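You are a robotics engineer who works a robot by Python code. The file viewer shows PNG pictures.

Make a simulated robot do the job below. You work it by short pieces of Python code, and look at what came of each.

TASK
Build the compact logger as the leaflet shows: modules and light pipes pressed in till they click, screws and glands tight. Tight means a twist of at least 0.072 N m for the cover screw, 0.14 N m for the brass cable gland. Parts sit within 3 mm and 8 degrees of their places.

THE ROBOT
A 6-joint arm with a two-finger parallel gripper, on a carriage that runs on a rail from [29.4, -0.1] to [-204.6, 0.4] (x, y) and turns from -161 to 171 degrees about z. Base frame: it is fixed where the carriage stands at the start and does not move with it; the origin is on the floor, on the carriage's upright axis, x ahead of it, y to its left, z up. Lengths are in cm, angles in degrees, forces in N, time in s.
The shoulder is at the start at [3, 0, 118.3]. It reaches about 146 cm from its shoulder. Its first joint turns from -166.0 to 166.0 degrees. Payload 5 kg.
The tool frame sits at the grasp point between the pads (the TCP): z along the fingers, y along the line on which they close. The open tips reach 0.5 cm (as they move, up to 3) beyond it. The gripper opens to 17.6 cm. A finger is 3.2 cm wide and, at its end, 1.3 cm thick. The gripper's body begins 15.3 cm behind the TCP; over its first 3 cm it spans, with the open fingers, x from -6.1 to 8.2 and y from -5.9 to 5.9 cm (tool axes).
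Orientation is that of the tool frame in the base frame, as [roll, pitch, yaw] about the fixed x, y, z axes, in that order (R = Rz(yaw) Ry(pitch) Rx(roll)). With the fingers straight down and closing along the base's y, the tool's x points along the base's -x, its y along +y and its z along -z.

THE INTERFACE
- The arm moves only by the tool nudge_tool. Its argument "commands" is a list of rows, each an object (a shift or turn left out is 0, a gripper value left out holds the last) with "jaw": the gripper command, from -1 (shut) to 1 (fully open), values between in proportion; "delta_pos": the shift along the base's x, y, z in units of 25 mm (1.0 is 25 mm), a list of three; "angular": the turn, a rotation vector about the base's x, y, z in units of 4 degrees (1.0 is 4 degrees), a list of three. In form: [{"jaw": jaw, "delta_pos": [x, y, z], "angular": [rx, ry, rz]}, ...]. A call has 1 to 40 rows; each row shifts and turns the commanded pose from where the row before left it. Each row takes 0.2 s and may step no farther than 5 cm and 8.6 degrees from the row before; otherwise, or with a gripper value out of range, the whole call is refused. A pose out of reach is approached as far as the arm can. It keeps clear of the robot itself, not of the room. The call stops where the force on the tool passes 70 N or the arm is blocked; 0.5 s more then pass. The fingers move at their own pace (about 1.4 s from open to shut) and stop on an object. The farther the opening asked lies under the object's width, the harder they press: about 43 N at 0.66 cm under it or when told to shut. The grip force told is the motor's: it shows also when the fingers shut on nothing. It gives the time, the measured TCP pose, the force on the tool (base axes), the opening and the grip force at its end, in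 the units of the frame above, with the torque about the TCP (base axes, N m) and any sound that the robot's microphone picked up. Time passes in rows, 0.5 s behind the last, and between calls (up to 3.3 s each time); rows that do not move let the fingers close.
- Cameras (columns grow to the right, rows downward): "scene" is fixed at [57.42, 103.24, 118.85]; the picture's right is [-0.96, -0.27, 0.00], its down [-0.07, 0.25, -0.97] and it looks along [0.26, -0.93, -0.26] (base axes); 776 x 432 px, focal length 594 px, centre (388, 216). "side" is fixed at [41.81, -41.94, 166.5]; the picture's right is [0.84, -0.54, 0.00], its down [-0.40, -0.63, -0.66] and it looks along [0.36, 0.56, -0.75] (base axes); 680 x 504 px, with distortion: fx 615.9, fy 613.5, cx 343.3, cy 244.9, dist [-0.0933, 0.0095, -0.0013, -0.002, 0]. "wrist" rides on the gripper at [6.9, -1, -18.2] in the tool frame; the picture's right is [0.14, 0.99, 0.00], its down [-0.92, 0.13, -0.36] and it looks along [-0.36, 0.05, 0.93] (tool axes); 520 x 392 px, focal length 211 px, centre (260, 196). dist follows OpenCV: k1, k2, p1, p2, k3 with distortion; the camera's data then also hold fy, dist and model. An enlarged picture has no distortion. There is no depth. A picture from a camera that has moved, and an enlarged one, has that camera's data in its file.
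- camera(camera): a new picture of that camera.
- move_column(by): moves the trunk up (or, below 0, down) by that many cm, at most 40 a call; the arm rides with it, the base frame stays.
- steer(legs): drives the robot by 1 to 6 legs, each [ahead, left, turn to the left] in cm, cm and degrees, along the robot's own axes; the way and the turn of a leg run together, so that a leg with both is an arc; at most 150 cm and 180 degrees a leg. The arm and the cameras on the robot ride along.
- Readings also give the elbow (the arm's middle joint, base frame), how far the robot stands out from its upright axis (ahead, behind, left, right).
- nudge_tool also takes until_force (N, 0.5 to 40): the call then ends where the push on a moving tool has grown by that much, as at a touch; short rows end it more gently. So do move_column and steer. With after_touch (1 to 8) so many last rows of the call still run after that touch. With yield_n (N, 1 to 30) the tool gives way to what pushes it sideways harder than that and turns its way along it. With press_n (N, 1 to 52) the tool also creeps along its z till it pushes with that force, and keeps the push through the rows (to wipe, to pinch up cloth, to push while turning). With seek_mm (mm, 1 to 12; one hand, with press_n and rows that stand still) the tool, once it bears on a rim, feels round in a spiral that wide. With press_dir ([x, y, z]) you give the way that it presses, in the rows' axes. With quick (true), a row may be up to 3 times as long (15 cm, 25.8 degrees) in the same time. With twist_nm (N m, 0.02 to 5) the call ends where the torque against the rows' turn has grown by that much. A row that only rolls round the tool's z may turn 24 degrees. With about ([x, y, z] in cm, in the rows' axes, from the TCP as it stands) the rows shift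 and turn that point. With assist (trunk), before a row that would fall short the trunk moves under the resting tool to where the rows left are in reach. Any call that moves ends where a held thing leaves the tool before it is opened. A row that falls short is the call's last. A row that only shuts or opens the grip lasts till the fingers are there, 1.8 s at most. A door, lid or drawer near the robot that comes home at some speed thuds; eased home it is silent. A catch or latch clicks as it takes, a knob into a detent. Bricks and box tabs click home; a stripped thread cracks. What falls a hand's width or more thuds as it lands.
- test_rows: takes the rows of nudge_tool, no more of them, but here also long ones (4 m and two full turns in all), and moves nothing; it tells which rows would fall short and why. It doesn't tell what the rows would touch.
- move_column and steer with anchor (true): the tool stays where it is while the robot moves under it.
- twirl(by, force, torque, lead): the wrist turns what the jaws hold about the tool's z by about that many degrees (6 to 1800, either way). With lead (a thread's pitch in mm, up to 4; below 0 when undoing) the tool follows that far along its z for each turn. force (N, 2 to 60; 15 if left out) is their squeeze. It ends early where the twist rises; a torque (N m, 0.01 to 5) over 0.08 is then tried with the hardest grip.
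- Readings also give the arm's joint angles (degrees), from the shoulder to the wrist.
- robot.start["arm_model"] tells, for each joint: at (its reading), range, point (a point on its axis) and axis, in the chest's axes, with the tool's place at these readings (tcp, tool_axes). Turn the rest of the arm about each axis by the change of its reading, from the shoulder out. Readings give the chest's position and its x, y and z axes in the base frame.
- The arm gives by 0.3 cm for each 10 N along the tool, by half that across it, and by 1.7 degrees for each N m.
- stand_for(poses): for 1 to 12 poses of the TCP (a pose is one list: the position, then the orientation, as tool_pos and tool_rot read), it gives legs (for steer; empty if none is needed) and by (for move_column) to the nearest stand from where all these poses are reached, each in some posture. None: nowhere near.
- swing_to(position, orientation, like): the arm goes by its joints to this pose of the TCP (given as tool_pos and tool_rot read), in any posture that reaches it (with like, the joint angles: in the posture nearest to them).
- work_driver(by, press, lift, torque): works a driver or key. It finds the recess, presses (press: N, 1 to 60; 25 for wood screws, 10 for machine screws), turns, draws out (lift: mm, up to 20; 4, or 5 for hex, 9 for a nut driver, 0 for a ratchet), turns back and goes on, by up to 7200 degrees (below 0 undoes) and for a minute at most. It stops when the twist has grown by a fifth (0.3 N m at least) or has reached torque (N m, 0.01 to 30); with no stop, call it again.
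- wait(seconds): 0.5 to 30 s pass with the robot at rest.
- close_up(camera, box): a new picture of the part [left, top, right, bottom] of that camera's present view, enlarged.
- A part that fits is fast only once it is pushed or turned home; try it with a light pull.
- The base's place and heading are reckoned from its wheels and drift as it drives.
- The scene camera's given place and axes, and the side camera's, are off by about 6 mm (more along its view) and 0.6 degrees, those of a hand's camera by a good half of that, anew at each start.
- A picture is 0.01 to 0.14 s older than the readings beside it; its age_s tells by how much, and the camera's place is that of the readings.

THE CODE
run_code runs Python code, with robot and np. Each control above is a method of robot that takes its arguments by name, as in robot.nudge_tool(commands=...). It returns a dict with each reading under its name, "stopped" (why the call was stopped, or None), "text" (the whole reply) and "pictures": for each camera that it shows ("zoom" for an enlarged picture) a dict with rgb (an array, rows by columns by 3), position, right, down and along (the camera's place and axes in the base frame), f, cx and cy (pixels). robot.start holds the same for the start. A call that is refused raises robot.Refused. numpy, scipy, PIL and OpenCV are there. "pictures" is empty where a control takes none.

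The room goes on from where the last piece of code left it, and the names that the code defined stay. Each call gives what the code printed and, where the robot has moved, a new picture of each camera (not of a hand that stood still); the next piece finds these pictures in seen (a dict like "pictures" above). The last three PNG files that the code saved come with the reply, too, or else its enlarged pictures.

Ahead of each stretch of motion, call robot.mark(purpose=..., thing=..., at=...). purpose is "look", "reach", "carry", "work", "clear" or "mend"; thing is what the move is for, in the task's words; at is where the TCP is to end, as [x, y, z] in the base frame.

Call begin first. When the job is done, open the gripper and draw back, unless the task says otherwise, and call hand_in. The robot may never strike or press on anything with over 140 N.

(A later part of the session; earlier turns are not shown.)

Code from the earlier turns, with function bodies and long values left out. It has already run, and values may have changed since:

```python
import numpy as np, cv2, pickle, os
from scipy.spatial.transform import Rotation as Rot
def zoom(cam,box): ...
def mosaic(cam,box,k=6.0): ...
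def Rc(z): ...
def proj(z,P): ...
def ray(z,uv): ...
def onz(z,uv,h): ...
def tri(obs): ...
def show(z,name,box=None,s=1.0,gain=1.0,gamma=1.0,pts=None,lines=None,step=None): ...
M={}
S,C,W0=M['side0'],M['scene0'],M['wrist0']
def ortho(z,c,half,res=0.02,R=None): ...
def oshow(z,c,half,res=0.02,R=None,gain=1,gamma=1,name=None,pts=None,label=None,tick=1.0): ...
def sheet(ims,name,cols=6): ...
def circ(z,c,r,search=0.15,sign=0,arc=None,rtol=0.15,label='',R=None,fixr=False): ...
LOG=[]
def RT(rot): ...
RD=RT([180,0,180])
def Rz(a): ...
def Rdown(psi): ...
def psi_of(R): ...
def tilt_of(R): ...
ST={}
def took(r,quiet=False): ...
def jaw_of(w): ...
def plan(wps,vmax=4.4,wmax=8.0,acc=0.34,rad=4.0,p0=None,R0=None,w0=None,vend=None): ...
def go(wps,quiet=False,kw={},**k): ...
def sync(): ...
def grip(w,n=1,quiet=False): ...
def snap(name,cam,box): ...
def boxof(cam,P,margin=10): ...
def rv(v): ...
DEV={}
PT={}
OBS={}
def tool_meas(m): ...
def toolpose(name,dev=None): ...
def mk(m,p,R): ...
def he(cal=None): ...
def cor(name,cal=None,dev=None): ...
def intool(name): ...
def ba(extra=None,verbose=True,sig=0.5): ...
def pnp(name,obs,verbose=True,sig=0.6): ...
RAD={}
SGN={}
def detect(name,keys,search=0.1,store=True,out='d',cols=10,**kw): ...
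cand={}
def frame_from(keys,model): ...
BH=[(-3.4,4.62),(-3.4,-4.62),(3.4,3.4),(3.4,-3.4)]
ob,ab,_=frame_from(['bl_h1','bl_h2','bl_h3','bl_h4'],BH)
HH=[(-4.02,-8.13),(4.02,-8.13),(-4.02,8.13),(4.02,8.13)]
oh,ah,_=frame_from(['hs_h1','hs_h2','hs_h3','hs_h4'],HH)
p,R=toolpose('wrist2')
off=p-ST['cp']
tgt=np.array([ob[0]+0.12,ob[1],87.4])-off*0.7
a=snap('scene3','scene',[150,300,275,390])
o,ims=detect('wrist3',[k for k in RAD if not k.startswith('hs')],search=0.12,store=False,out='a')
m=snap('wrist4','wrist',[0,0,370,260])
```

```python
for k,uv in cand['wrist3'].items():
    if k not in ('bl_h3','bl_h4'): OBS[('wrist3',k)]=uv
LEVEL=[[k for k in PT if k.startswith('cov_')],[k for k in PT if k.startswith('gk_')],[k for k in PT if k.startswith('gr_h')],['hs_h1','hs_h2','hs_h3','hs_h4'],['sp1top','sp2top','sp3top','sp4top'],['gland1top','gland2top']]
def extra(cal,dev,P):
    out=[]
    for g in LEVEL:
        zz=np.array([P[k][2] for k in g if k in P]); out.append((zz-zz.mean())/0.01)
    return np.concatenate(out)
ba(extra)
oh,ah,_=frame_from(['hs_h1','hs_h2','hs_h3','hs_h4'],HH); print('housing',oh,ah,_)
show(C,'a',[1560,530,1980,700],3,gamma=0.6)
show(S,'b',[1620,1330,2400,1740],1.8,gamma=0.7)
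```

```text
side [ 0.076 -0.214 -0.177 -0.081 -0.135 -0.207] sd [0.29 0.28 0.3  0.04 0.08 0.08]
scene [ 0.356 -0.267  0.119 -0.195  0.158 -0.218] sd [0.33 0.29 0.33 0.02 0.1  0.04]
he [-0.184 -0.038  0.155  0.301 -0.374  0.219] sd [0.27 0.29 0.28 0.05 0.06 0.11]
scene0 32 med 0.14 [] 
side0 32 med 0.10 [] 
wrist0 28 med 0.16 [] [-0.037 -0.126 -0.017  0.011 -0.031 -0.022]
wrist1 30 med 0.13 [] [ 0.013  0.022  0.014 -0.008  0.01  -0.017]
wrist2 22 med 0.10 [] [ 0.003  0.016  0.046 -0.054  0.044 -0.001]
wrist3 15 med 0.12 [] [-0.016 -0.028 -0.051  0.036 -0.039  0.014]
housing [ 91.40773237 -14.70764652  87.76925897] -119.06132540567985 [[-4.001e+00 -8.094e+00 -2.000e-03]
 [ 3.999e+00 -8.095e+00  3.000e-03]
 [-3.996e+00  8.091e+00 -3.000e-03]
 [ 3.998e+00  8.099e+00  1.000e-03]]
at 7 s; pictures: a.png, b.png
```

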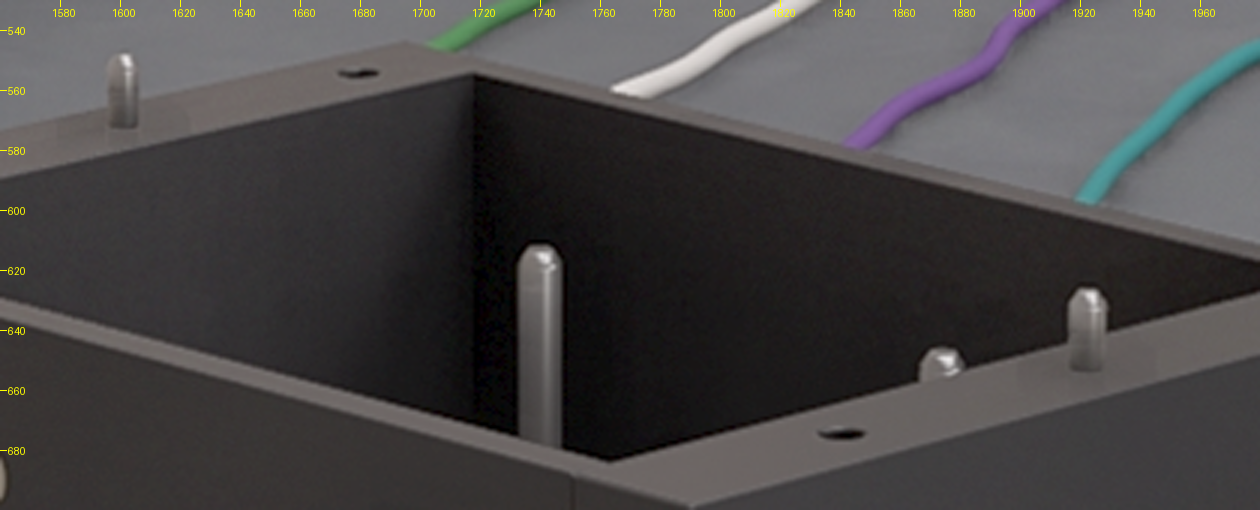

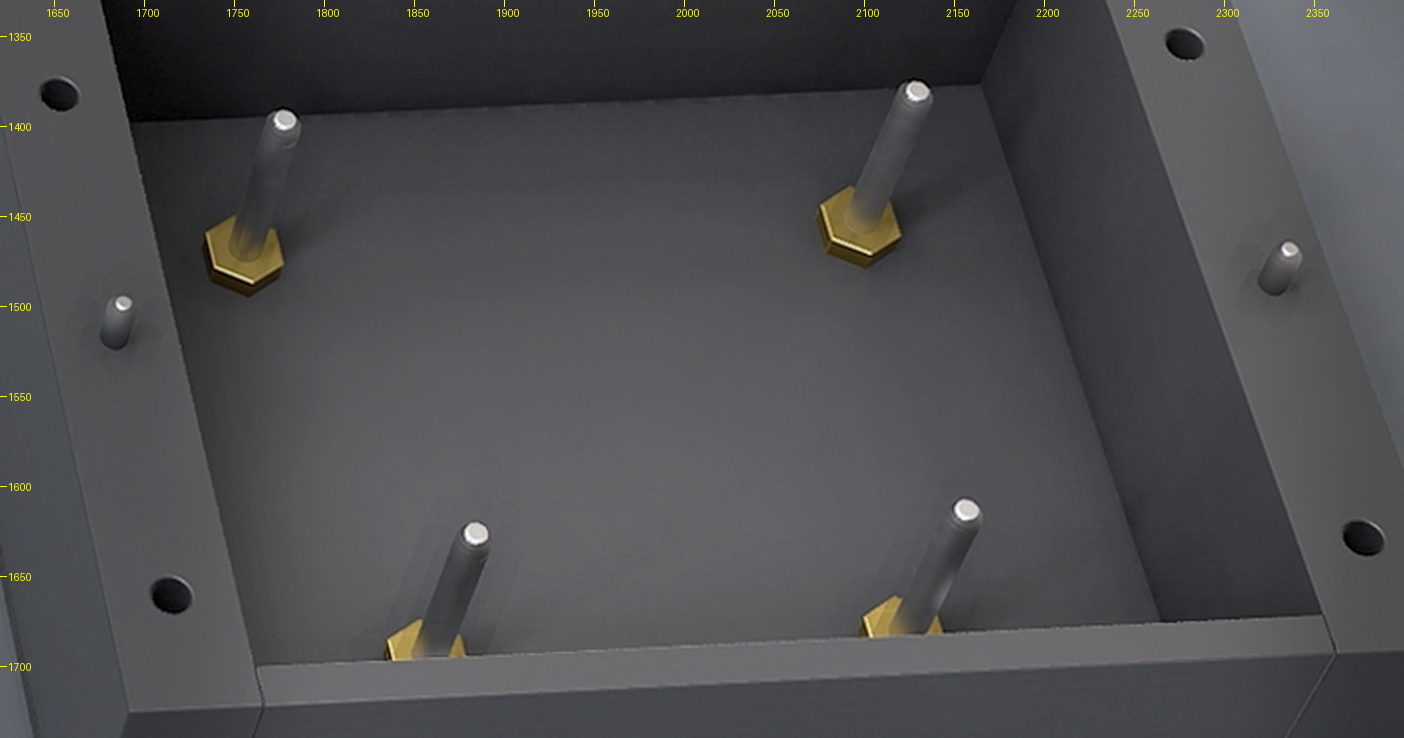

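```python
zs,zc=cor('side0'),cor('scene0'); RH=Rz(ah)
for k,(a,b) in {'pc':((1884.5,1626),(1874,647)),'pd':((2157,1613),(1740,612.5)),'d1':((1688.3,1498),(1922.7,627)),'d2':((2336.5,1468),(1600.7,549))}.items():
    P,e=tri([(zs,a),(zc,b)]); print(k,P.round(3),((P-oh)@RH).round(3),np.round(e,3))
    if k=='pd': zp=P[2]
ims=[]
for k,uv in {'pin1':(2129.5,1380.3),'pin2':(1778,1396.3),'pin3':(2157,1613),'pin4':(1884.5,1626)}.items():
    c,r_,im=circ(zs,onz(zs,uv,zp),0.15,0.05,-1,label=k); ims.append(im); PT[k]=c; print(k,c.round(3),((c-oh)@RH).round(3),r_)
# standoff top height
for uv,k in (((2098,1454),'pin1'),((1756,1470),'pin2')):
    d=ray(zs,uv); t=np.dot((PT[k]-zs['position'])[:2],d[:2])/np.dot(d[:2],d[:2]); print('standoff z',(zs['position']+t*d-oh).round(2))
# housing bottom corner
for uv in ((1790,858),(1790,698)):
    c=oh+RH@[-6.5,-9,0]; d=ray(zc,uv); t=np.dot((c-zc['position'])[:2],d[:2])/np.dot(d[:2],d[:2]); print('corner',((zc['position']+t*d-oh)@RH).round(2))
sheet(ims,'a')
ob,ab,_=frame_from(['bl_h1','bl_h2','bl_h3','bl_h4'],BH); print('blue',ob,ab,_)
o,ims=detect('wrist4',['gr_h1','gr_h2','gr_h3','gr_h4','cov_h1','cov_h2','cov_l1','cov_g1','gk_h1','gk_h2','gk_h3'],store=False,out=None)
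pnp('wrist4',o)
p,R=toolpose('wrist4'); print(p,psi_of(R),tilt_of(R))
z=cor('wrist4')
for k in ('bl_h1','bl_h2'):
    c,r_,im=circ(z,PT[k],0.32,0.12,1); print(k,(c-PT[k]).round(3),((c-p)@R).round(3),r_)
```

```text
pc [ 87.168 -15.322  86.585] [ 2.596 -3.408 -1.184] [0.008 0.008]
pd [ 93.102 -18.629  86.6  ] [ 2.605  3.385 -1.169] [0.008 0.008]
d1 [ 84.322 -10.76   88.674] [-0.009 -8.111  0.905] [0.001 0.001]
d2 [ 98.492 -18.625  88.642] [-0.017  8.096  0.872] [0.012 0.012]
pin1 [ 97.45  -13.276  86.6  ] [-4.187  4.587 -1.169] 0.16342250628741942
pin2 [89.407 -8.801 86.6  ] [-4.191 -4.618 -1.169] 0.16765097026466752
pin3 [ 93.087 -18.651  86.6  ] [ 2.631  3.383 -1.169] 0.17311802278006125
pin4 [ 87.155 -15.335  86.6  ] [ 2.614 -3.413 -1.169] 0.15958468765007075
standoff z [ 6.05  1.42 -4.65]
standoff z [-1.98  5.88 -4.65]
corner [-6.87 -8.62 -5.62]
corner [-6.89 -8.61 -0.14]
blue [94.88043899 45.99244482 84.25967362] -5.30222207325052 [[-3.410e+00  4.606e+00  1.600e-02]
 [-3.405e+00 -4.600e+00 -4.000e-03]
 [ 3.405e+00  3.391e+00 -0.000e+00]
 [ 3.410e+00 -3.397e+00 -1.300e-02]]
pnp wrist4 [-0.024 -0.015 -0.053  0.043  0.018  0.01 ] {'gr_h1': np.float64(0.3), 'gr_h2': np.float64(0.3), 'gr_h3': np.float64(0.1), 'gr_h4': np.float64(0.2), 'cov_h1': np.float64(0.2), 'cov_h2': np.float64(0.3), 'cov_l1': np.float64(0.2), 'cov_g1': np.float64(0.2), 'gk_h1': np.float64(1.1), 'gk_h2': np.float64(1.2), 'gk_h3': np.float64(0.5)}
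[94.96964281 46.09151462 87.53881427] -5.699129074185723 [-0.10597689 -0.25304441]
bl_h1 [0.011 0.031 0.   ] [3.508 4.522 3.247] 0.3122618604192236
bl_h2 [-0.01   0.039  0.   ] [ 3.461 -4.678  3.309] 0.3356120191419146
at 7 s; pictures: a.png
```

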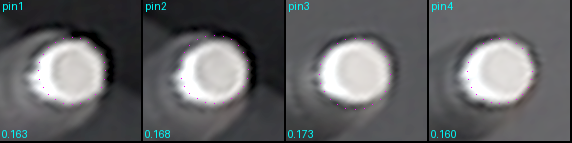

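```python
Rb_t=R.T@Rz(ab); pb_t=(ob+[0,0.035,0]-p)@R
print(pb_t, Rot.from_matrix(Rb_t@RD).as_rotvec(degrees=True))
def hs(X,Y,Zz): return oh+Rz(ah)@np.array([X,Y,Zz],float)
psi=ah+(psi_of(R)-ab); Rt=Rdown(psi)
tgt=hs(-0.8,0,2.3)-Rt@pb_t
print(tgt,psi)
robot.mark(purpose='carry',thing='blue board',at=(tgt-[0,0,6.8]).round(1).tolist())
c=ST['cp']
go([(c+[0,0,8.5],None,None),(np.r_[tgt[:2]+[0,3],97],psi,None),(tgt,psi,None)],rad=[5,3])
m=snap('wrist5','wrist',[0,0,520,300])
snap('side5','side',[440,230,620,415]); snap('scene5','scene',[315,130,445,250])
show(m,'a',s=0.5,gamma=0.7)
sheet([show(M['side5'],None,s=0.7,gamma=0.7),show(M['scene5'],None,s=1.0,gamma=0.7)],'b',2)
```

```text
[ 0.07780303 -0.05759752  3.27955102] [-0.26203936 -0.08123314 -0.39690624]
[ 91.80821707 -14.10443632  93.34880999] -119.45823240661505
t 11.4 pos [91.75, -14.0, 93.28] psi -119.60 tilt [0.24 0.21] F [0.5, -0.1, -0.9] M [0.0, 0.04, -0.01] w 2.78 gf 35.4 stop None
   | joints allow a turn about the tool's z of: [60.0, -280.0]
   rows 20 meas-cmd [-0.06  0.1  -0.07]
at 11 s; pictures: scene, wrist, side, a.png, b.png
```

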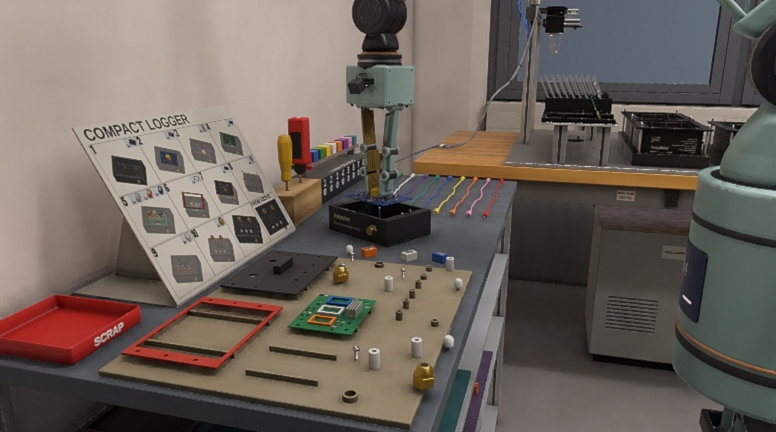

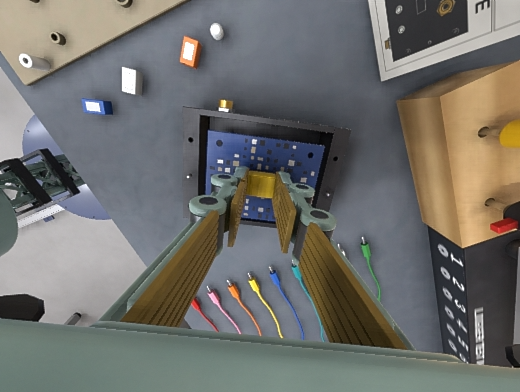

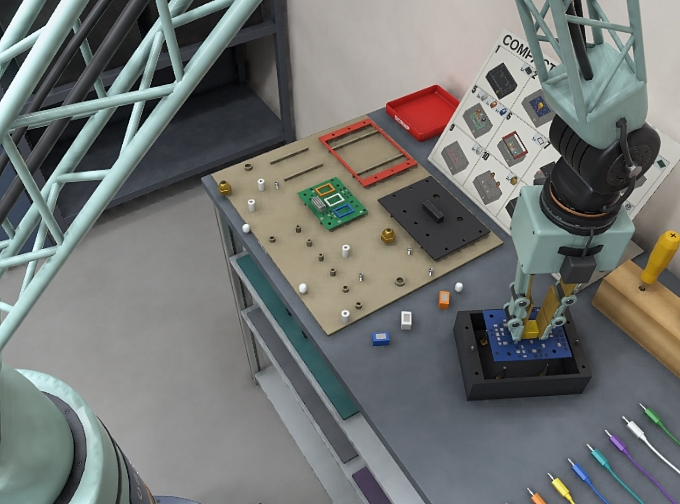

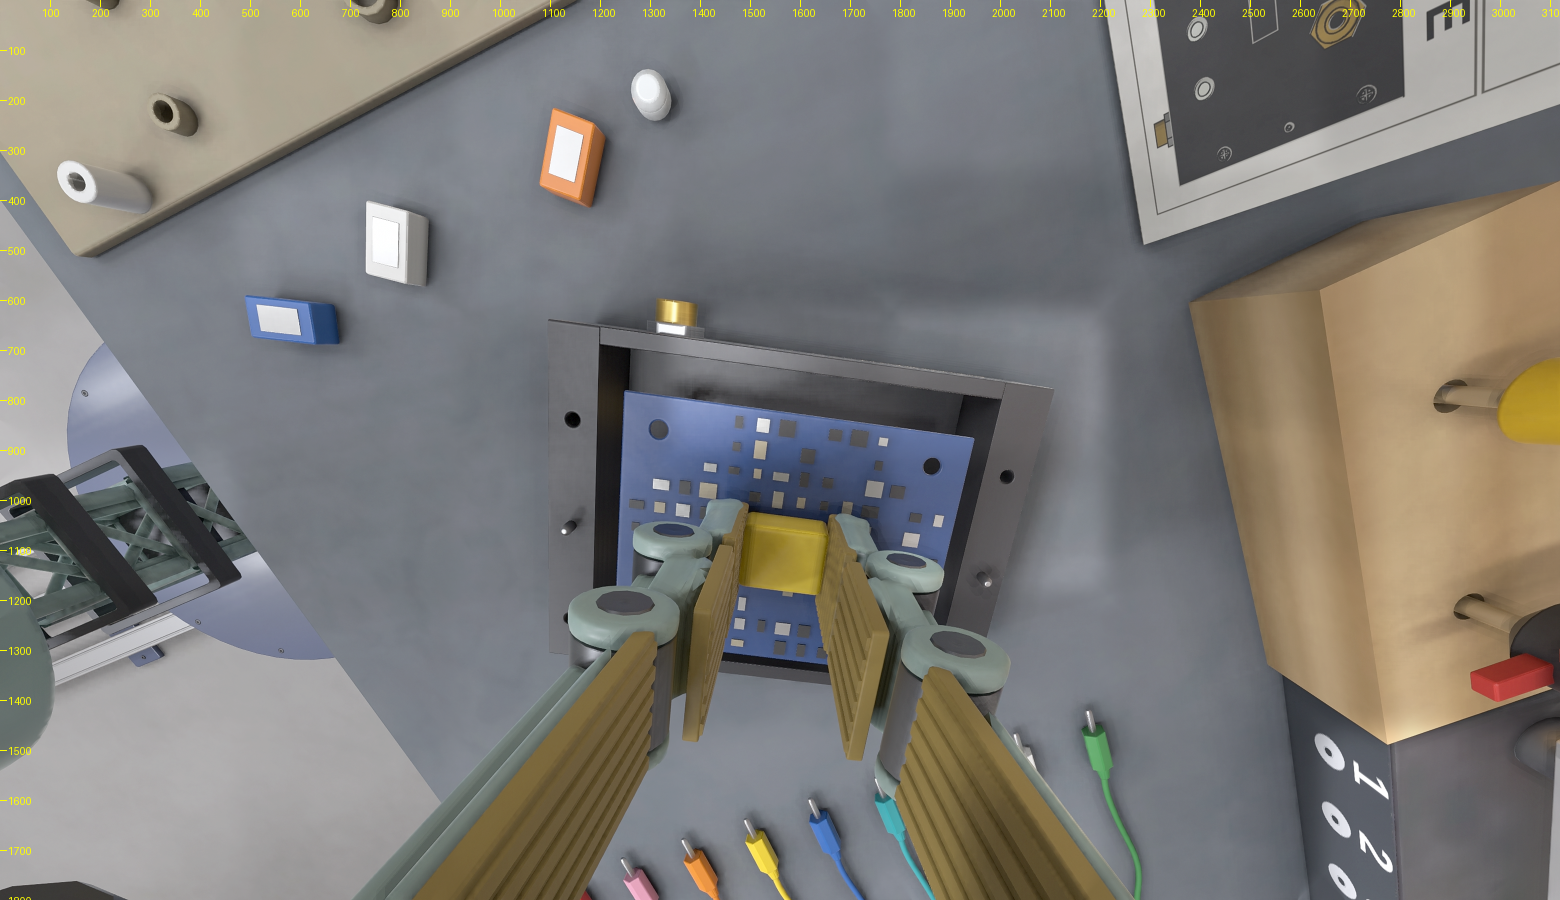

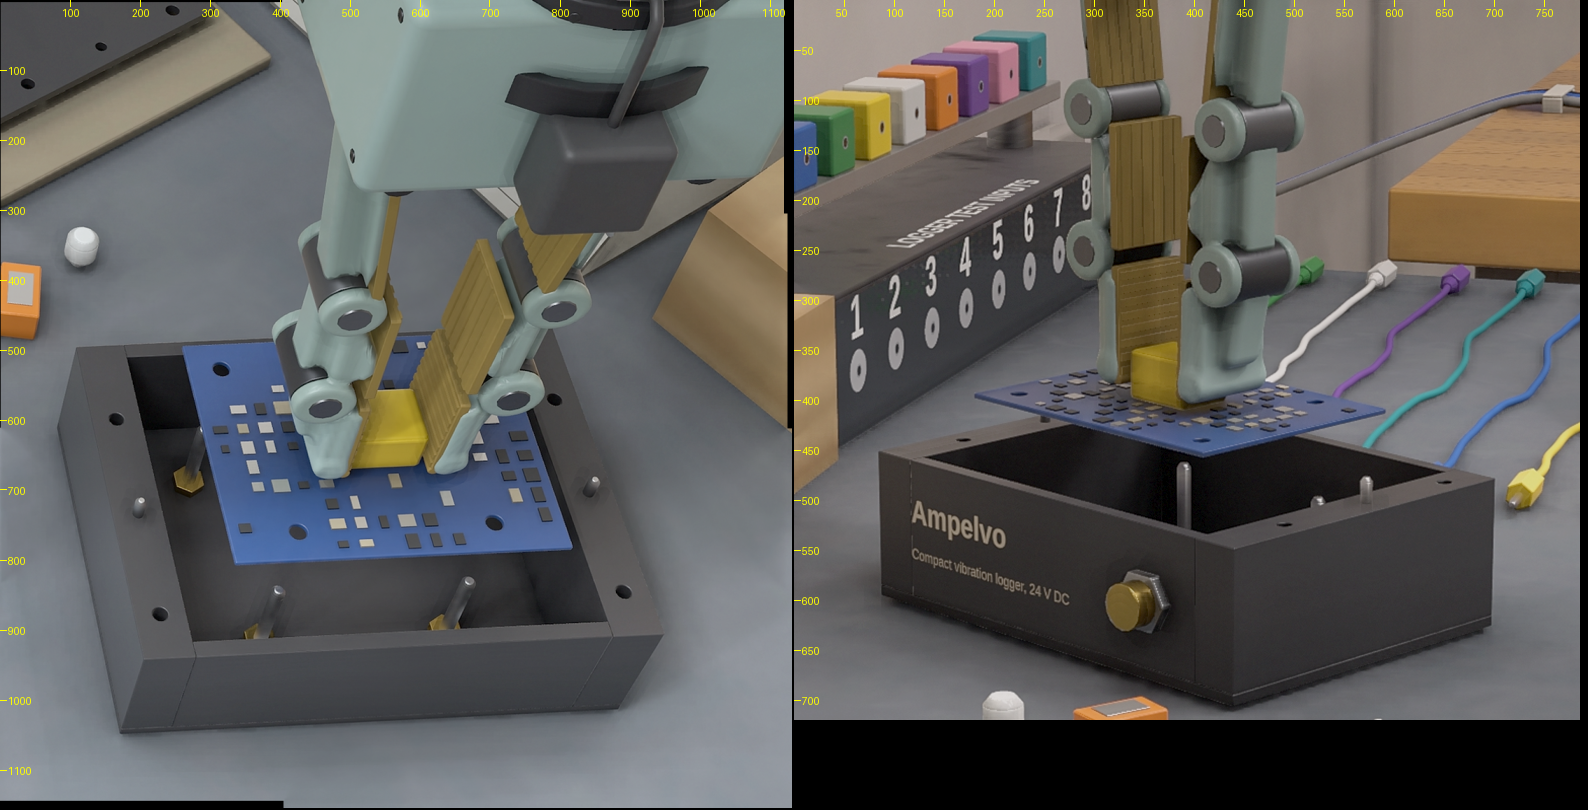

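```python
PT['dw1']=hs(0,-8.1,0.89); PT['dw2']=hs(0,8.1,0.89)
for k in ('dw1','dw2'): RAD[k]=0.11; SGN[k]=-1
OBS[('scene0','dw1')]=np.array((1922.7,627)); OBS[('scene0','dw2')]=np.array((1600.7,549))
ims=detect('side0',['dw1','dw2'],search=0.08,out=None)[1]
ims+=detect('wrist5',['hs_h1','hs_h3','sp4top'],search=0.4,out=None)[1]
z=cor('wrist5'); z0=PT['hs_h1'][2]
dlt=np.mean([onz(z,OBS[('wrist5',k)],z0)-PT[k] for k in ('hs_h1','hs_h3')],0); print('shift',dlt)
for k in ('dw1','dw2'):
    c,r_,im=circ(z,PT[k]+dlt,0.11,0.1,-1,label=k); ims.append(im); OBS[('wrist5',k)]=proj(z,c)
p,R=toolpose('wrist5')
for i,(X,Y) in enumerate(BH):
    k='b5_%d'%(i+1); PT[k]=p+R@(pb_t+Rb_t@[X,Y,0]); RAD[k]=0.315
ims+=detect('wrist5',['b5_1','b5_2'],search=0.15,out=None)[1]
ims+=detect('side5',['b5_2','b5_3','b5_4'],search=0.5,out=None)[1]
ims+=detect('scene5',['b5_1','b5_2','b5_4'],search=0.6,out=None)[1]
sheet(ims,'a',8)
```

```text
shift [-0.26881068 -0.0079579   0.00046674]
at 11 s; pictures: a.png
```

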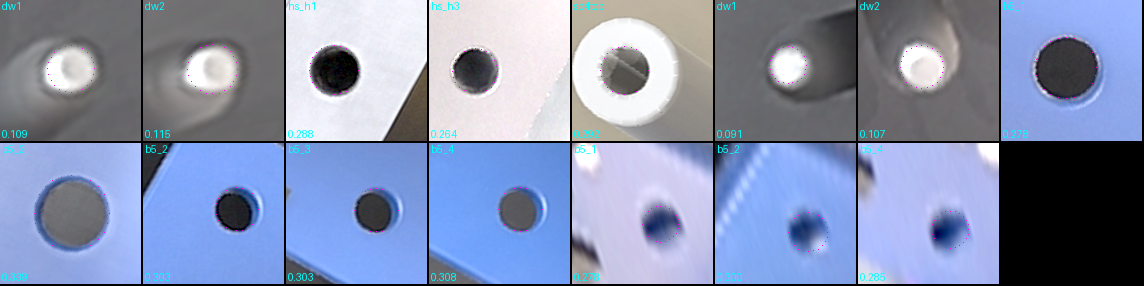

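```python
BH=[(-3.4,4.6),(-3.4,-4.6),(3.4,3.4),(3.4,-3.4)]
HH=[(-4.0,-8.1),(4.0,-8.1),(-4.0,8.1),(4.0,8.1)]
import itertools
RIG=[(['b5_1','b5_2','b5_3','b5_4'],BH),(['hs_h1','hs_h2','hs_h3','hs_h4'],HH),(['gr_h1','gr_h2','gr_h3','gr_h4'],BH),(['cov_h3','cov_h4','cov_h1','cov_h2'],HH)]
def extra(cal,dev,P):
    out=[]
    for g in LEVEL:
        zz=np.array([P[k][2] for k in g if k in P]); out.append((zz-zz.mean())/0.01)
    for ks,mod in RIG:
        out.append(np.array([(np.linalg.norm(P[ks[i]]-P[ks[j]])-np.linalg.norm(np.subtract(mod[i],mod[j])))/0.01 for i,j in itertools.combinations(range(len(ks)),2)]))
    return np.concatenate(out)
ba(extra)
oh,ah,_=frame_from(['hs_h1','hs_h2','hs_h3','hs_h4'],HH); print('housing',oh,ah,_)
o5,a5,_=frame_from(['b5_1','b5_2','b5_3','b5_4'],BH); print('board',o5,a5,_, 'in housing',((o5-oh)@Rz(ah)).round(3))
p,R=toolpose('wrist5'); print(p,psi_of(R),tilt_of(R),'board in tool',((o5-p)@R).round(3), 'cmd',ST['cp'],ST['cpsi'])
for k in ('dw1','dw2'): print(((PT[k]-oh)@Rz(ah)).round(3))
```

```text
side [-0.073 -0.191 -0.217 -0.075 -0.141 -0.208] sd [0.13 0.2  0.22 0.04 0.08 0.08]
scene [ 0.47  -0.23  -0.034 -0.197  0.153 -0.218] sd [0.16 0.27 0.09 0.02 0.1  0.04]
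he [-0.042  0.046  0.144  0.299 -0.371  0.195] sd [0.07 0.04 0.28 0.04 0.05 0.11]
scene0 34 med 0.18 [] 
scene5 3 med 0.37 [] 
side0 34 med 0.11 [] 
side5 3 med 0.10 [] 
wrist0 28 med 0.16 [] [-0.048 -0.124 -0.016  0.012 -0.032 -0.042]
wrist1 30 med 0.12 [] [ 0.012  0.025  0.014 -0.006  0.011 -0.038]
wrist2 22 med 0.11 [] [ 0.004  0.015  0.035 -0.054  0.041 -0.021]
wrist3 15 med 0.13 [] [-0.016 -0.031 -0.065  0.038 -0.043 -0.005]
wrist5 7 med 0.23 [] [0.002 0.    0.025 0.007 0.003 0.065]
housing [ 91.27913137 -14.6392055   87.75410242] -119.05906780711457 [[-4.001e+00 -8.101e+00 -0.000e+00]
 [ 4.000e+00 -8.100e+00  2.000e-03]
 [-4.000e+00  8.100e+00 -3.000e-03]
 [ 4.000e+00  8.100e+00  1.000e-03]]
board [ 91.77593768 -13.77831311  90.07710646] -119.16801458637836 [[-3.400e+00  4.596e+00  2.200e-02]
 [-3.400e+00 -4.596e+00 -4.000e-03]
 [ 3.401e+00  3.401e+00  1.000e-03]
 [ 3.399e+00 -3.400e+00 -1.900e-02]] in housing [-0.994  0.016  2.323]
[ 91.64731984 -13.97216649  93.3374868 ] -119.48862935571654 [0.20635711 0.10106755] board in tool [0.221 0.009 3.261] cmd [ 91.80821707 -14.10443632  93.34880999] -119.45823240661505
[-6.000e-03 -8.106e+00  8.970e-01]
[-2.00e-03  8.10e+00  8.75e-01]
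at 11 s; pictures: none, as the robot has not moved
```

```python
pb_t=(o5-p)@R; ab_rel=a5-psi_of(R)
d=hs(-0.79,0,-0.55)-o5
robot.mark(purpose='carry',thing='blue board',at=(ST['cp']+d-[0,0,4]).round(1).tolist())
go([(ST['cp']+d,ST['cpsi']+(ah-a5),None)],vmax=1.5)
def locate(name,keys,search=0.2,out='d',verbose=True):
    DEV.pop(name,None)
    o,ims=detect(name,keys,search=search,store=False,out=None); pnp(name,o,False)
    o,ims=detect(name,keys,search=0.05,store=False,out=out); pnp(name,o,verbose)
    cand[name]=o
    p,R=toolpose(name)
    if verbose: print('  tool',p.round(3),'psi %.2f'%psi_of(R),'tilt',tilt_of(R).round(2),'est-cmd',(p-M[name]['cp']).round(3))
    return p,R
m=snap('wrist6','wrist',[160,80,380,240])
p,R=locate('wrist6',['hs_h1','hs_h3','dw1','dw2'])
print('board in housing',((p+R@pb_t-oh)@Rz(ah)).round(3),psi_of(R)+ab_rel-ah)
snap('side6','side',[450,290,600,405])
show(m,'a',s=1.0,gamma=0.6); show(M['side6'],'b',s=1.2,gamma=0.7)
```

```text
t 12.9 pos [91.84, -14.22, 90.38] psi -119.50 tilt [0.23 0.21] F [0.9, -0.4, -1.2] M [0.0, 0.04, -0.02] w 2.78 gf 35.3 stop None
   | joints allow a turn about the tool's z of: [60.0, -280.0]
   rows 5 meas-cmd [ 0.14  0.05 -0.1 ]
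pnp wrist6 [-0.028 -0.006 -0.008  0.022  0.022  0.032] {'hs_h1': np.float64(0.3), 'hs_h3': np.float64(0.2), 'dw1': np.float64(0.3), 'dw2': np.float64(0.2)}
  tool [ 91.748 -14.176  90.335] psi -119.45 tilt [0.18 0.12] est-cmd [ 0.053  0.099 -0.141]
board in housing [-0.865  0.201 -0.679] -0.06624725564850564
at 13 s; pictures: scene, wrist, side, d.png, a.png, b.png
```

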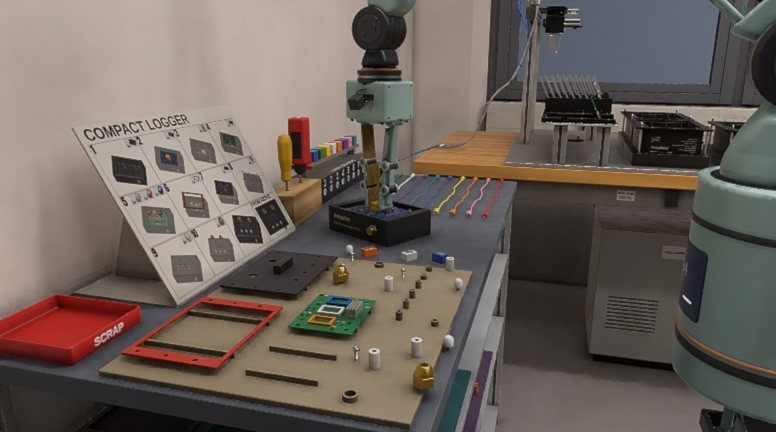

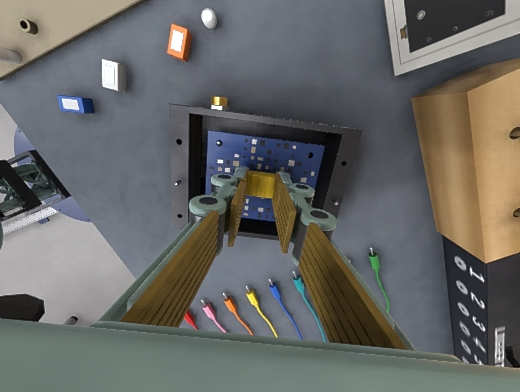

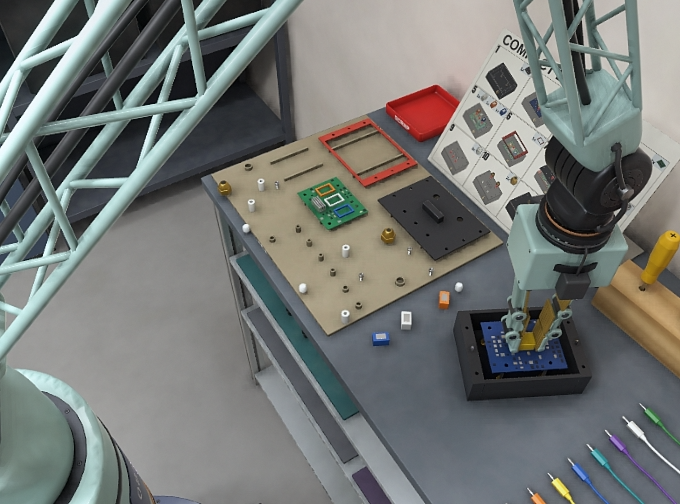

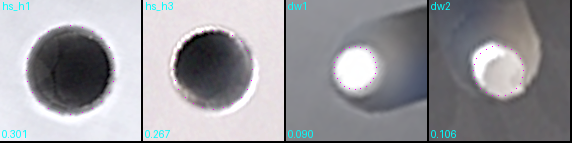

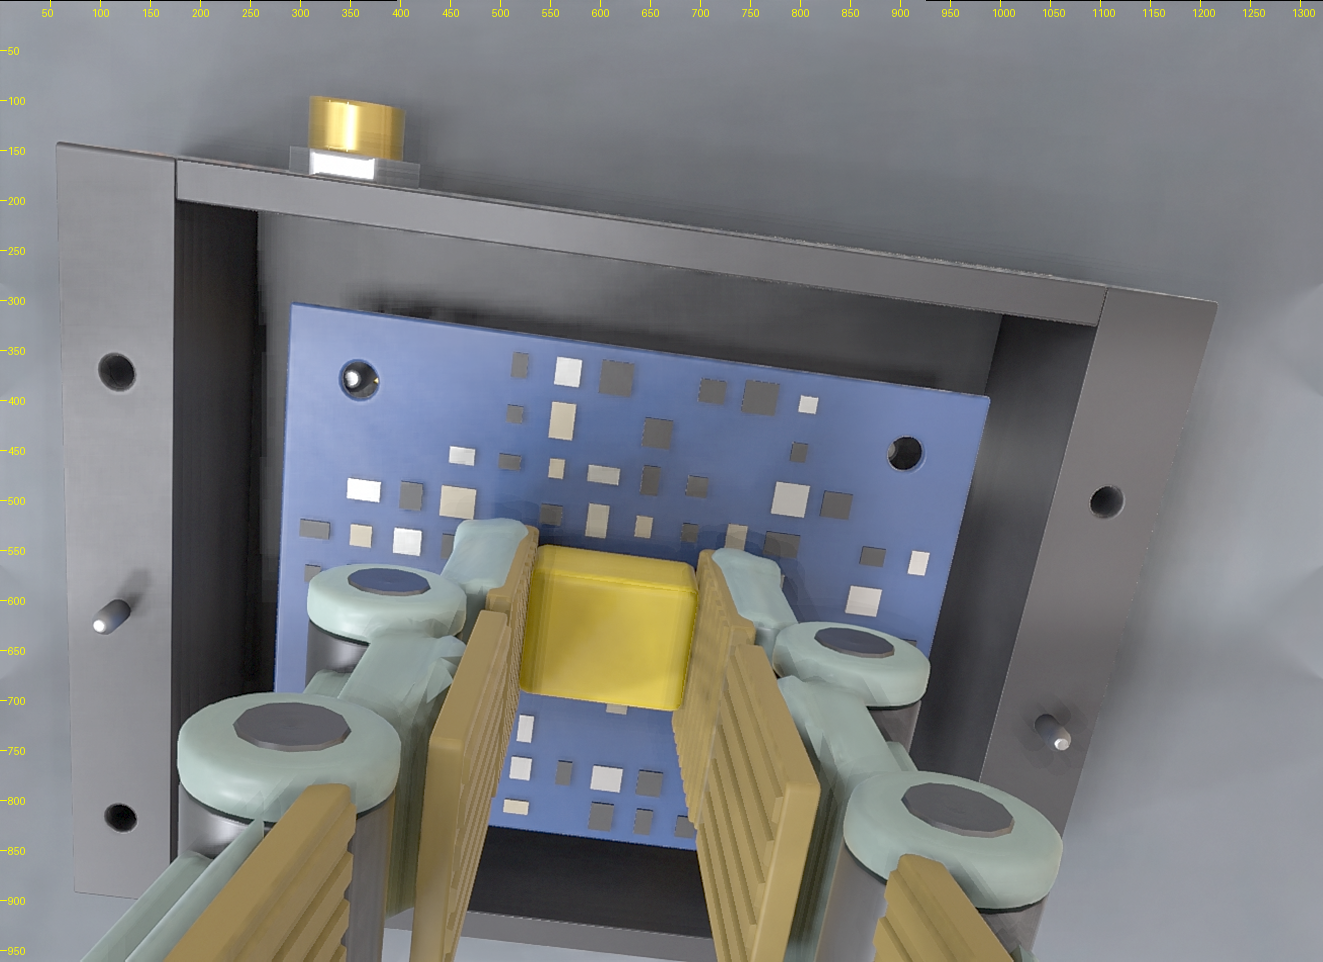

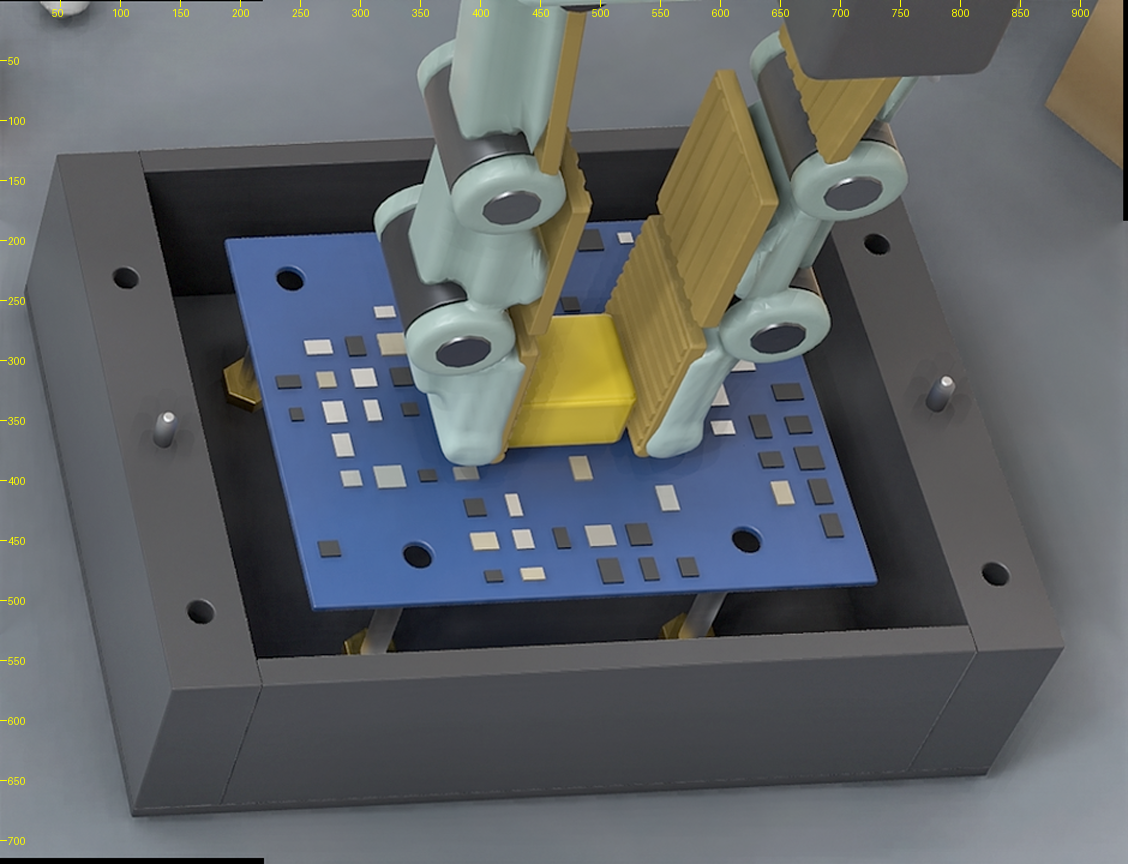

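```python
src6=r'''
AM=robot.start['arm_model']; JI=[0,1,3,4,5,6]
CH=np.array([19.75,-0.05,118.3]); CHR=Rz(0.1)
def fk(q):
    R=np.eye(3); t=np.zeros(3)
    for j,a in zip(JI,q):
        ax=np.array(AM['axis'][j]); ax=ax/np.linalg.norm(ax); pt=np.array(AM['point'][j])
        Rj=rv(ax*(a-AM['at'][j])); t=t+R@(pt-Rj@pt); R=R@Rj
    return CH+CHR@(R@np.array(AM['tcp'])+t), CHR@R@np.array(AM['tool_axes']).T
def jac(q):
    p,R=fk(q); J=np.zeros((6,6))
    for i in range(6):
        qq=np.array(q,float); qq[i]+=1e-3; p2,R2=fk(qq)
        J[:,i]=np.r_[p2-p,Rot.from_matrix(R2@R.T).as_rotvec(degrees=True)]/1e-3
    return J
def ik(p,R,q0=None):
    if q0 is None:
        az=np.degrees(np.arctan2(p[1],p[0]-22.75)); a=psi_of(R); a=a+360*np.round((ST['cpsi']-a)/360)
        q0=[-az,45,95,0,40,az-a]
    q=np.array(q0,float)
    for it in range(20):
        pp,RR=fk(q); e=np.r_[p-pp,Rot.from_matrix(R@RR.T).as_rotvec(degrees=True)]
        if np.abs(e).max()<1e-5: break
        dq=np.linalg.solve(jac(q),e); q+=dq*min(1,20/np.abs(dq).max())
    return q
'''
open('lib6.py','w').write(src6); exec(src6)
np.set_printoptions(suppress=True,linewidth=160)
prev=None
for n in ('wrist2','wrist3','wrist5','wrist6'):
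    m=M[n]; q0=np.array(m['joints'])[JI]
    qc=ik(m['cp'],m['cR'],q0); qe=ik(*toolpose(n),q0); qm=ik(*m['tm'],q0)
    print(n,'qc',qc.round(2),'\n   est-cmd',(qe-qc).round(3),'\n   meas-cmd',(qm-qc).round(3),'\n   jointread-cmd',(q0-qc).round(2))
print(jac(qc).round(2))
```

```text
wrist2 qc [-32.73  46.75  90.09  -0.01  43.16  37.83] 
   est-cmd [-0.131 -0.007  0.02  -0.286  0.041  0.274] 
   meas-cmd [-0.115 -0.019  0.104 -0.254 -0.095  0.214] 
   jointread-cmd [-0.27  0.05 -0.19 -0.19  0.14  0.07]
wrist3 qc [-32.48  51.34  91.25  -0.01  37.39  37.96] 
   est-cmd [-0.055  0.004 -0.221 -0.262  0.455  0.598] 
   meas-cmd [-0.07   0.001 -0.326 -0.275  0.62   0.618] 
   jointread-cmd [-0.12  0.06 -0.45 -0.19  0.61  0.44]
wrist5 qc [ 11.6   38.93 112.93  -0.01  28.13 107.96] 
   est-cmd [-0.013 -0.136  0.393  0.301 -0.438 -0.223] 
   meas-cmd [-0.016 -0.12   0.403  0.288 -0.47  -0.143] 
   jointread-cmd [-0.2  -0.03  0.17  0.31 -0.33 -0.16]
wrist6 qc [ 11.76  41.09 113.41  -0.01  25.49 107.69] 
   est-cmd [-0.015  0.083  0.093  0.359 -0.329 -0.212] 
   meas-cmd [-0.033  0.082  0.077  0.319 -0.339 -0.127] 
   jointread-cmd [-0.26  0.21 -0.11  0.41 -0.19 -0.19]
[[-0.25 -0.48 -1.26  0.05 -0.57  0.  ]
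 [-1.2   0.1   0.26  0.24  0.12  0.  ]
 [ 0.   -1.23 -0.42 -0.    0.    0.  ]
 [ 0.    0.2   0.2   0.42  0.2   0.  ]
 [-0.    0.98  0.98 -0.09  0.98  0.  ]
 [-1.   -0.   -0.   -0.9  -0.   -1.  ]]
at 13 s; pictures: none, as the robot has not moved
```

```python
cur=p+R@pb_t; d=hs(-0.79,0,-0.85)-cur; print(d)
go([(ST['cp']+d,None,None)],vmax=0.3)
m=snap('wrist7','wrist',[160,80,380,240])
p,R=locate('wrist7',['hs_h1','hs_h2','hs_h3','dw1','dw2'])
print('board in housing',((p+R@pb_t-oh)@Rz(ah)).round(3),psi_of(R)+ab_rel-ah)
show(m,'a',[250,280,1050,550],s=1.8,gamma=0.6)
```

```text
[-0.21213902  0.03209127 -0.17070163]
t 13.9 pos [91.6, -14.26, 90.34] psi -119.50 tilt [0.23 0.21] F [0.8, -1.7, -0.5] M [0.0, -0.02, -0.02] w 2.78 gf 34.8 stop None
   | joints allow a turn about the tool's z of: [60.0, -280.0]
   rows 3 meas-cmd [ 0.12 -0.02  0.03]
pnp wrist7 [-0.    -0.004 -0.004 -0.015  0.018  0.023] {'hs_h1': np.float64(0.2), 'hs_h2': np.float64(0.8), 'hs_h3': np.float64(0.5), 'dw1': np.float64(0.5), 'dw2': np.float64(0.3)}
  tool [ 91.446 -14.268  90.283] psi -119.46 tilt [0.15 0.08] est-cmd [-0.037 -0.026 -0.022]
board in housing [-0.635 -0.019 -0.731] -0.07570840449497496
at 14 s; pictures: scene, wrist, side, d.png, a.png
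```

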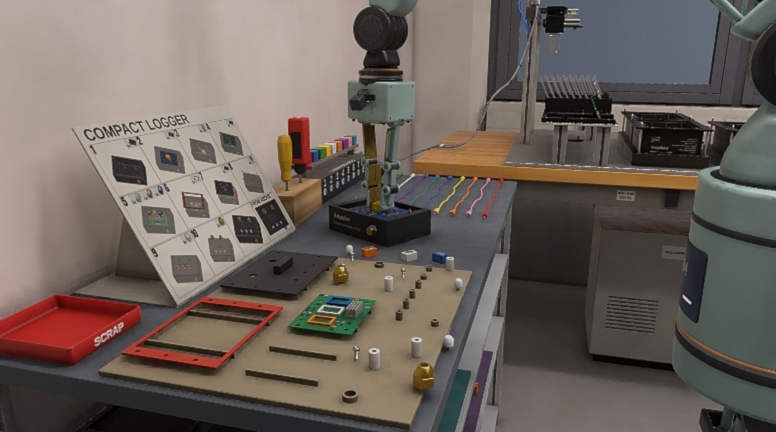

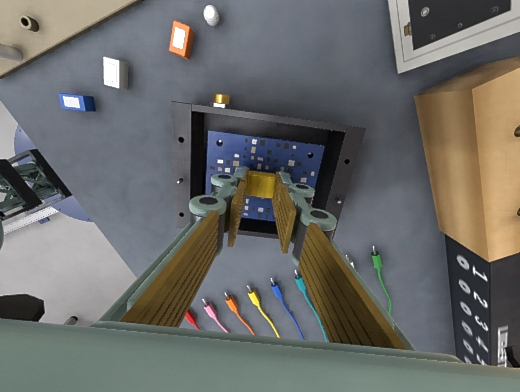

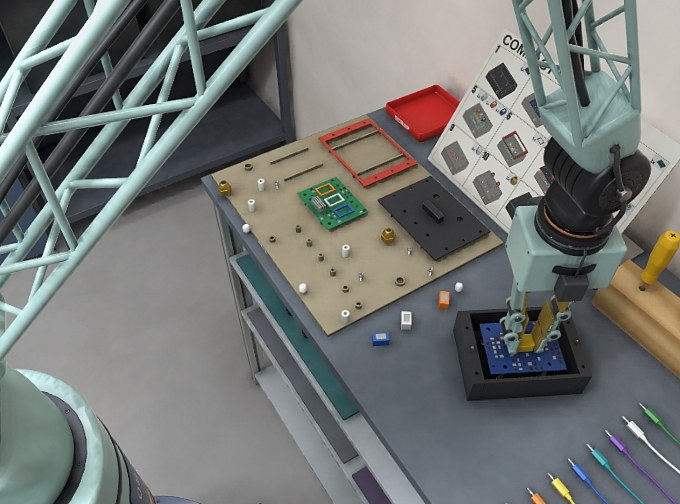

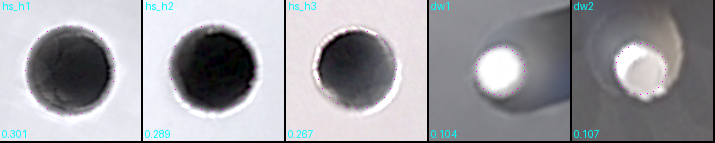

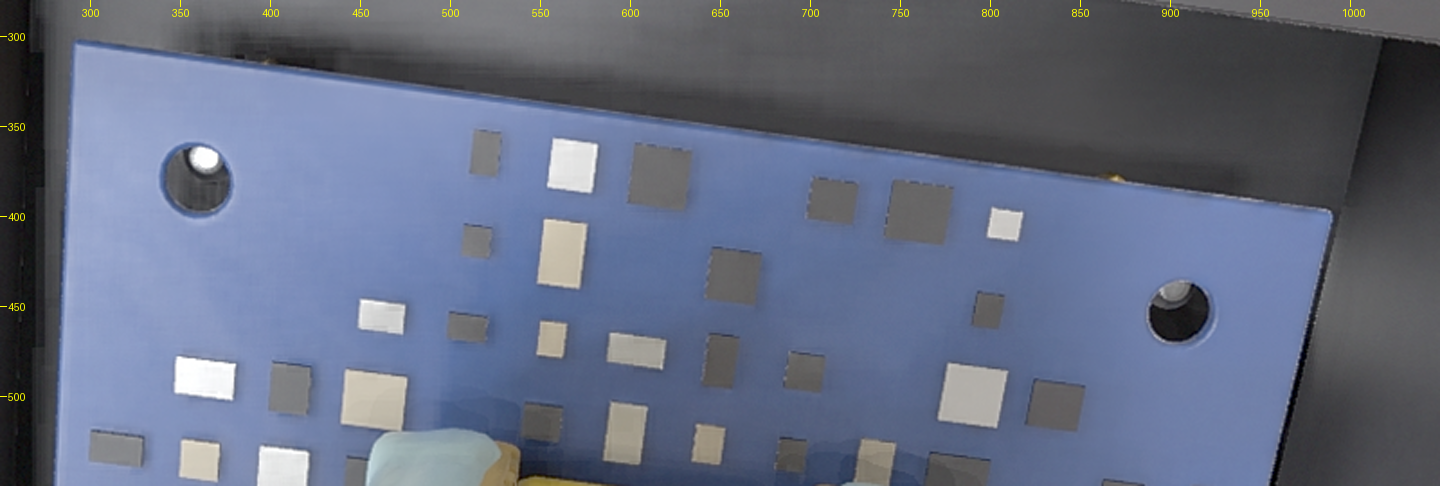

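```python
cur=p+R@pb_t; d=hs(-0.79,0,-0.8)-cur; d[2]=0; print(d)
def rows_of(steps,w=None):
    w=ST['cw'] if w is None else w
    return [{'jaw':jaw_of(w),'delta_pos':(np.array(s,float)/2.5).tolist(),'angular':[0,0,0]} for s in steps]
def steps(st,w=None,quiet=False,**kw):
    r=robot.nudge_tool(commands=rows_of(st,w),**kw); took(r,quiet)
    ST['cp']=ST['cp']+np.sum(st,0)
    if w is not None: ST['cw']=w
    if not quiet: print('   meas-cmd',(ST['p']-ST['cp']).round(2))
    if r['stopped']: ST['cp_full']=ST['cp'].copy(); ST['cp']=np.r_[ST['cp'][:2],ST['p'][2]]
    LOG[-1].update(cp=ST['cp'].copy(),cR=ST['cR'].copy(),cw=ST['cw'])
    return r
st=[d*0.6,d*0.4+[0,0,-0.05]]+[[0,0,-0.15]]*4+[[0,0,-0.3]]+[[0,0,-0.5]]*5+[[0,0,-0.25]]*2+[[0,0,-0.1]]*1
print(np.sum(st,0))
robot.mark(purpose='carry',thing='blue board',at=(ST['cp']+np.sum(st,0)).round(1).tolist())
r=steps(st,until_force=4)
print(r['text'])
m=snap('wrist8','wrist',[140,60,400,260])
p,R=locate('wrist8',['hs_h1','hs_h2','hs_h3','hs_h4','dw1','dw2'])
print('board in housing',((p+R@pb_t-oh)@Rz(ah)).round(3),psi_of(R)+ab_rel-ah)
show(m,'a',s=0.8,gamma=0.6)
```

```text
[0.09191766 0.12668121 0.        ]
[ 0.09191766  0.12668121 -4.05      ]
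t 17.1 pos [91.67, -13.96, 86.93] psi -119.30 tilt [0.14 0.04] F [-0.7, -0.8, -0.7] M [-0.03, 0.04, 0.07] w 2.78 gf 34.9 stop stopped in row 14: the force on the tool changed by as much as was asked; the commanded pose now lies on the row's line, as far along as the tool got
   | joints allow a turn about the tool's z of: [60.0, -280.0] | stopped in row 14: the force on the tool changed by as much as was asked; the commanded pose now lies on the row's line, as far along as the tool got
   meas-cmd [0.1  0.16 0.67]
t: 17.1
tool_pos: [91.67, -13.96, 86.93]
tool_rot: [179.9, -0.1, 60.7]
ft_force: [-0.7, -0.8, -0.7]
moment: [-0.03, 0.04, 0.07]
grip_width: 2.78
grip_force: 34.9
joint angles: [11.4, 43.8, 0.0, 113.8, 0.1, 22.3, 107.7]
elbow: [70.02, -9.5, 162.29]
joints allow a turn about the tool's z of: [60.0, -280.0]
trunk travel left (down, up): [-15.0, 20.0]
robot x, y, heading: [19.99, 0.09, -0.0]
stands out: [79.1, 247.3, 34.5, 24.7]
chest position: [19.68, 0.1, 118.35]
chest axes: [[1.0, -0.0018, 0.0], [0.0018, 1.0, 0.0], [0.0, 0.0, 1.0]]
stopped in row 14: the force on the tool changed by as much as was asked; the commanded pose now lies on the row's line, as far along as the tool got
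pnp wrist8 [-0.013 -0.048  0.013 -0.033  0.054  0.011] {'hs_h1': np.float64(0.6), 'hs_h2': np.float64(1.1), 'hs_h3': np.float64(0.3), 'hs_h4': np.float64(3.3), 'dw1': np.float64(1.1), 'dw2': np.float64(0.8)}
  tool [ 91.523 -14.05   86.968] psi -119.38 tilt [ 0.   -0.02] est-cmd [-0.052  0.066  0.038]
board in housing [-0.854 -0.062 -4.048] 0.0032591316219736655
at 17 s; pictures: scene, wrist, side, d.png, a.png
```

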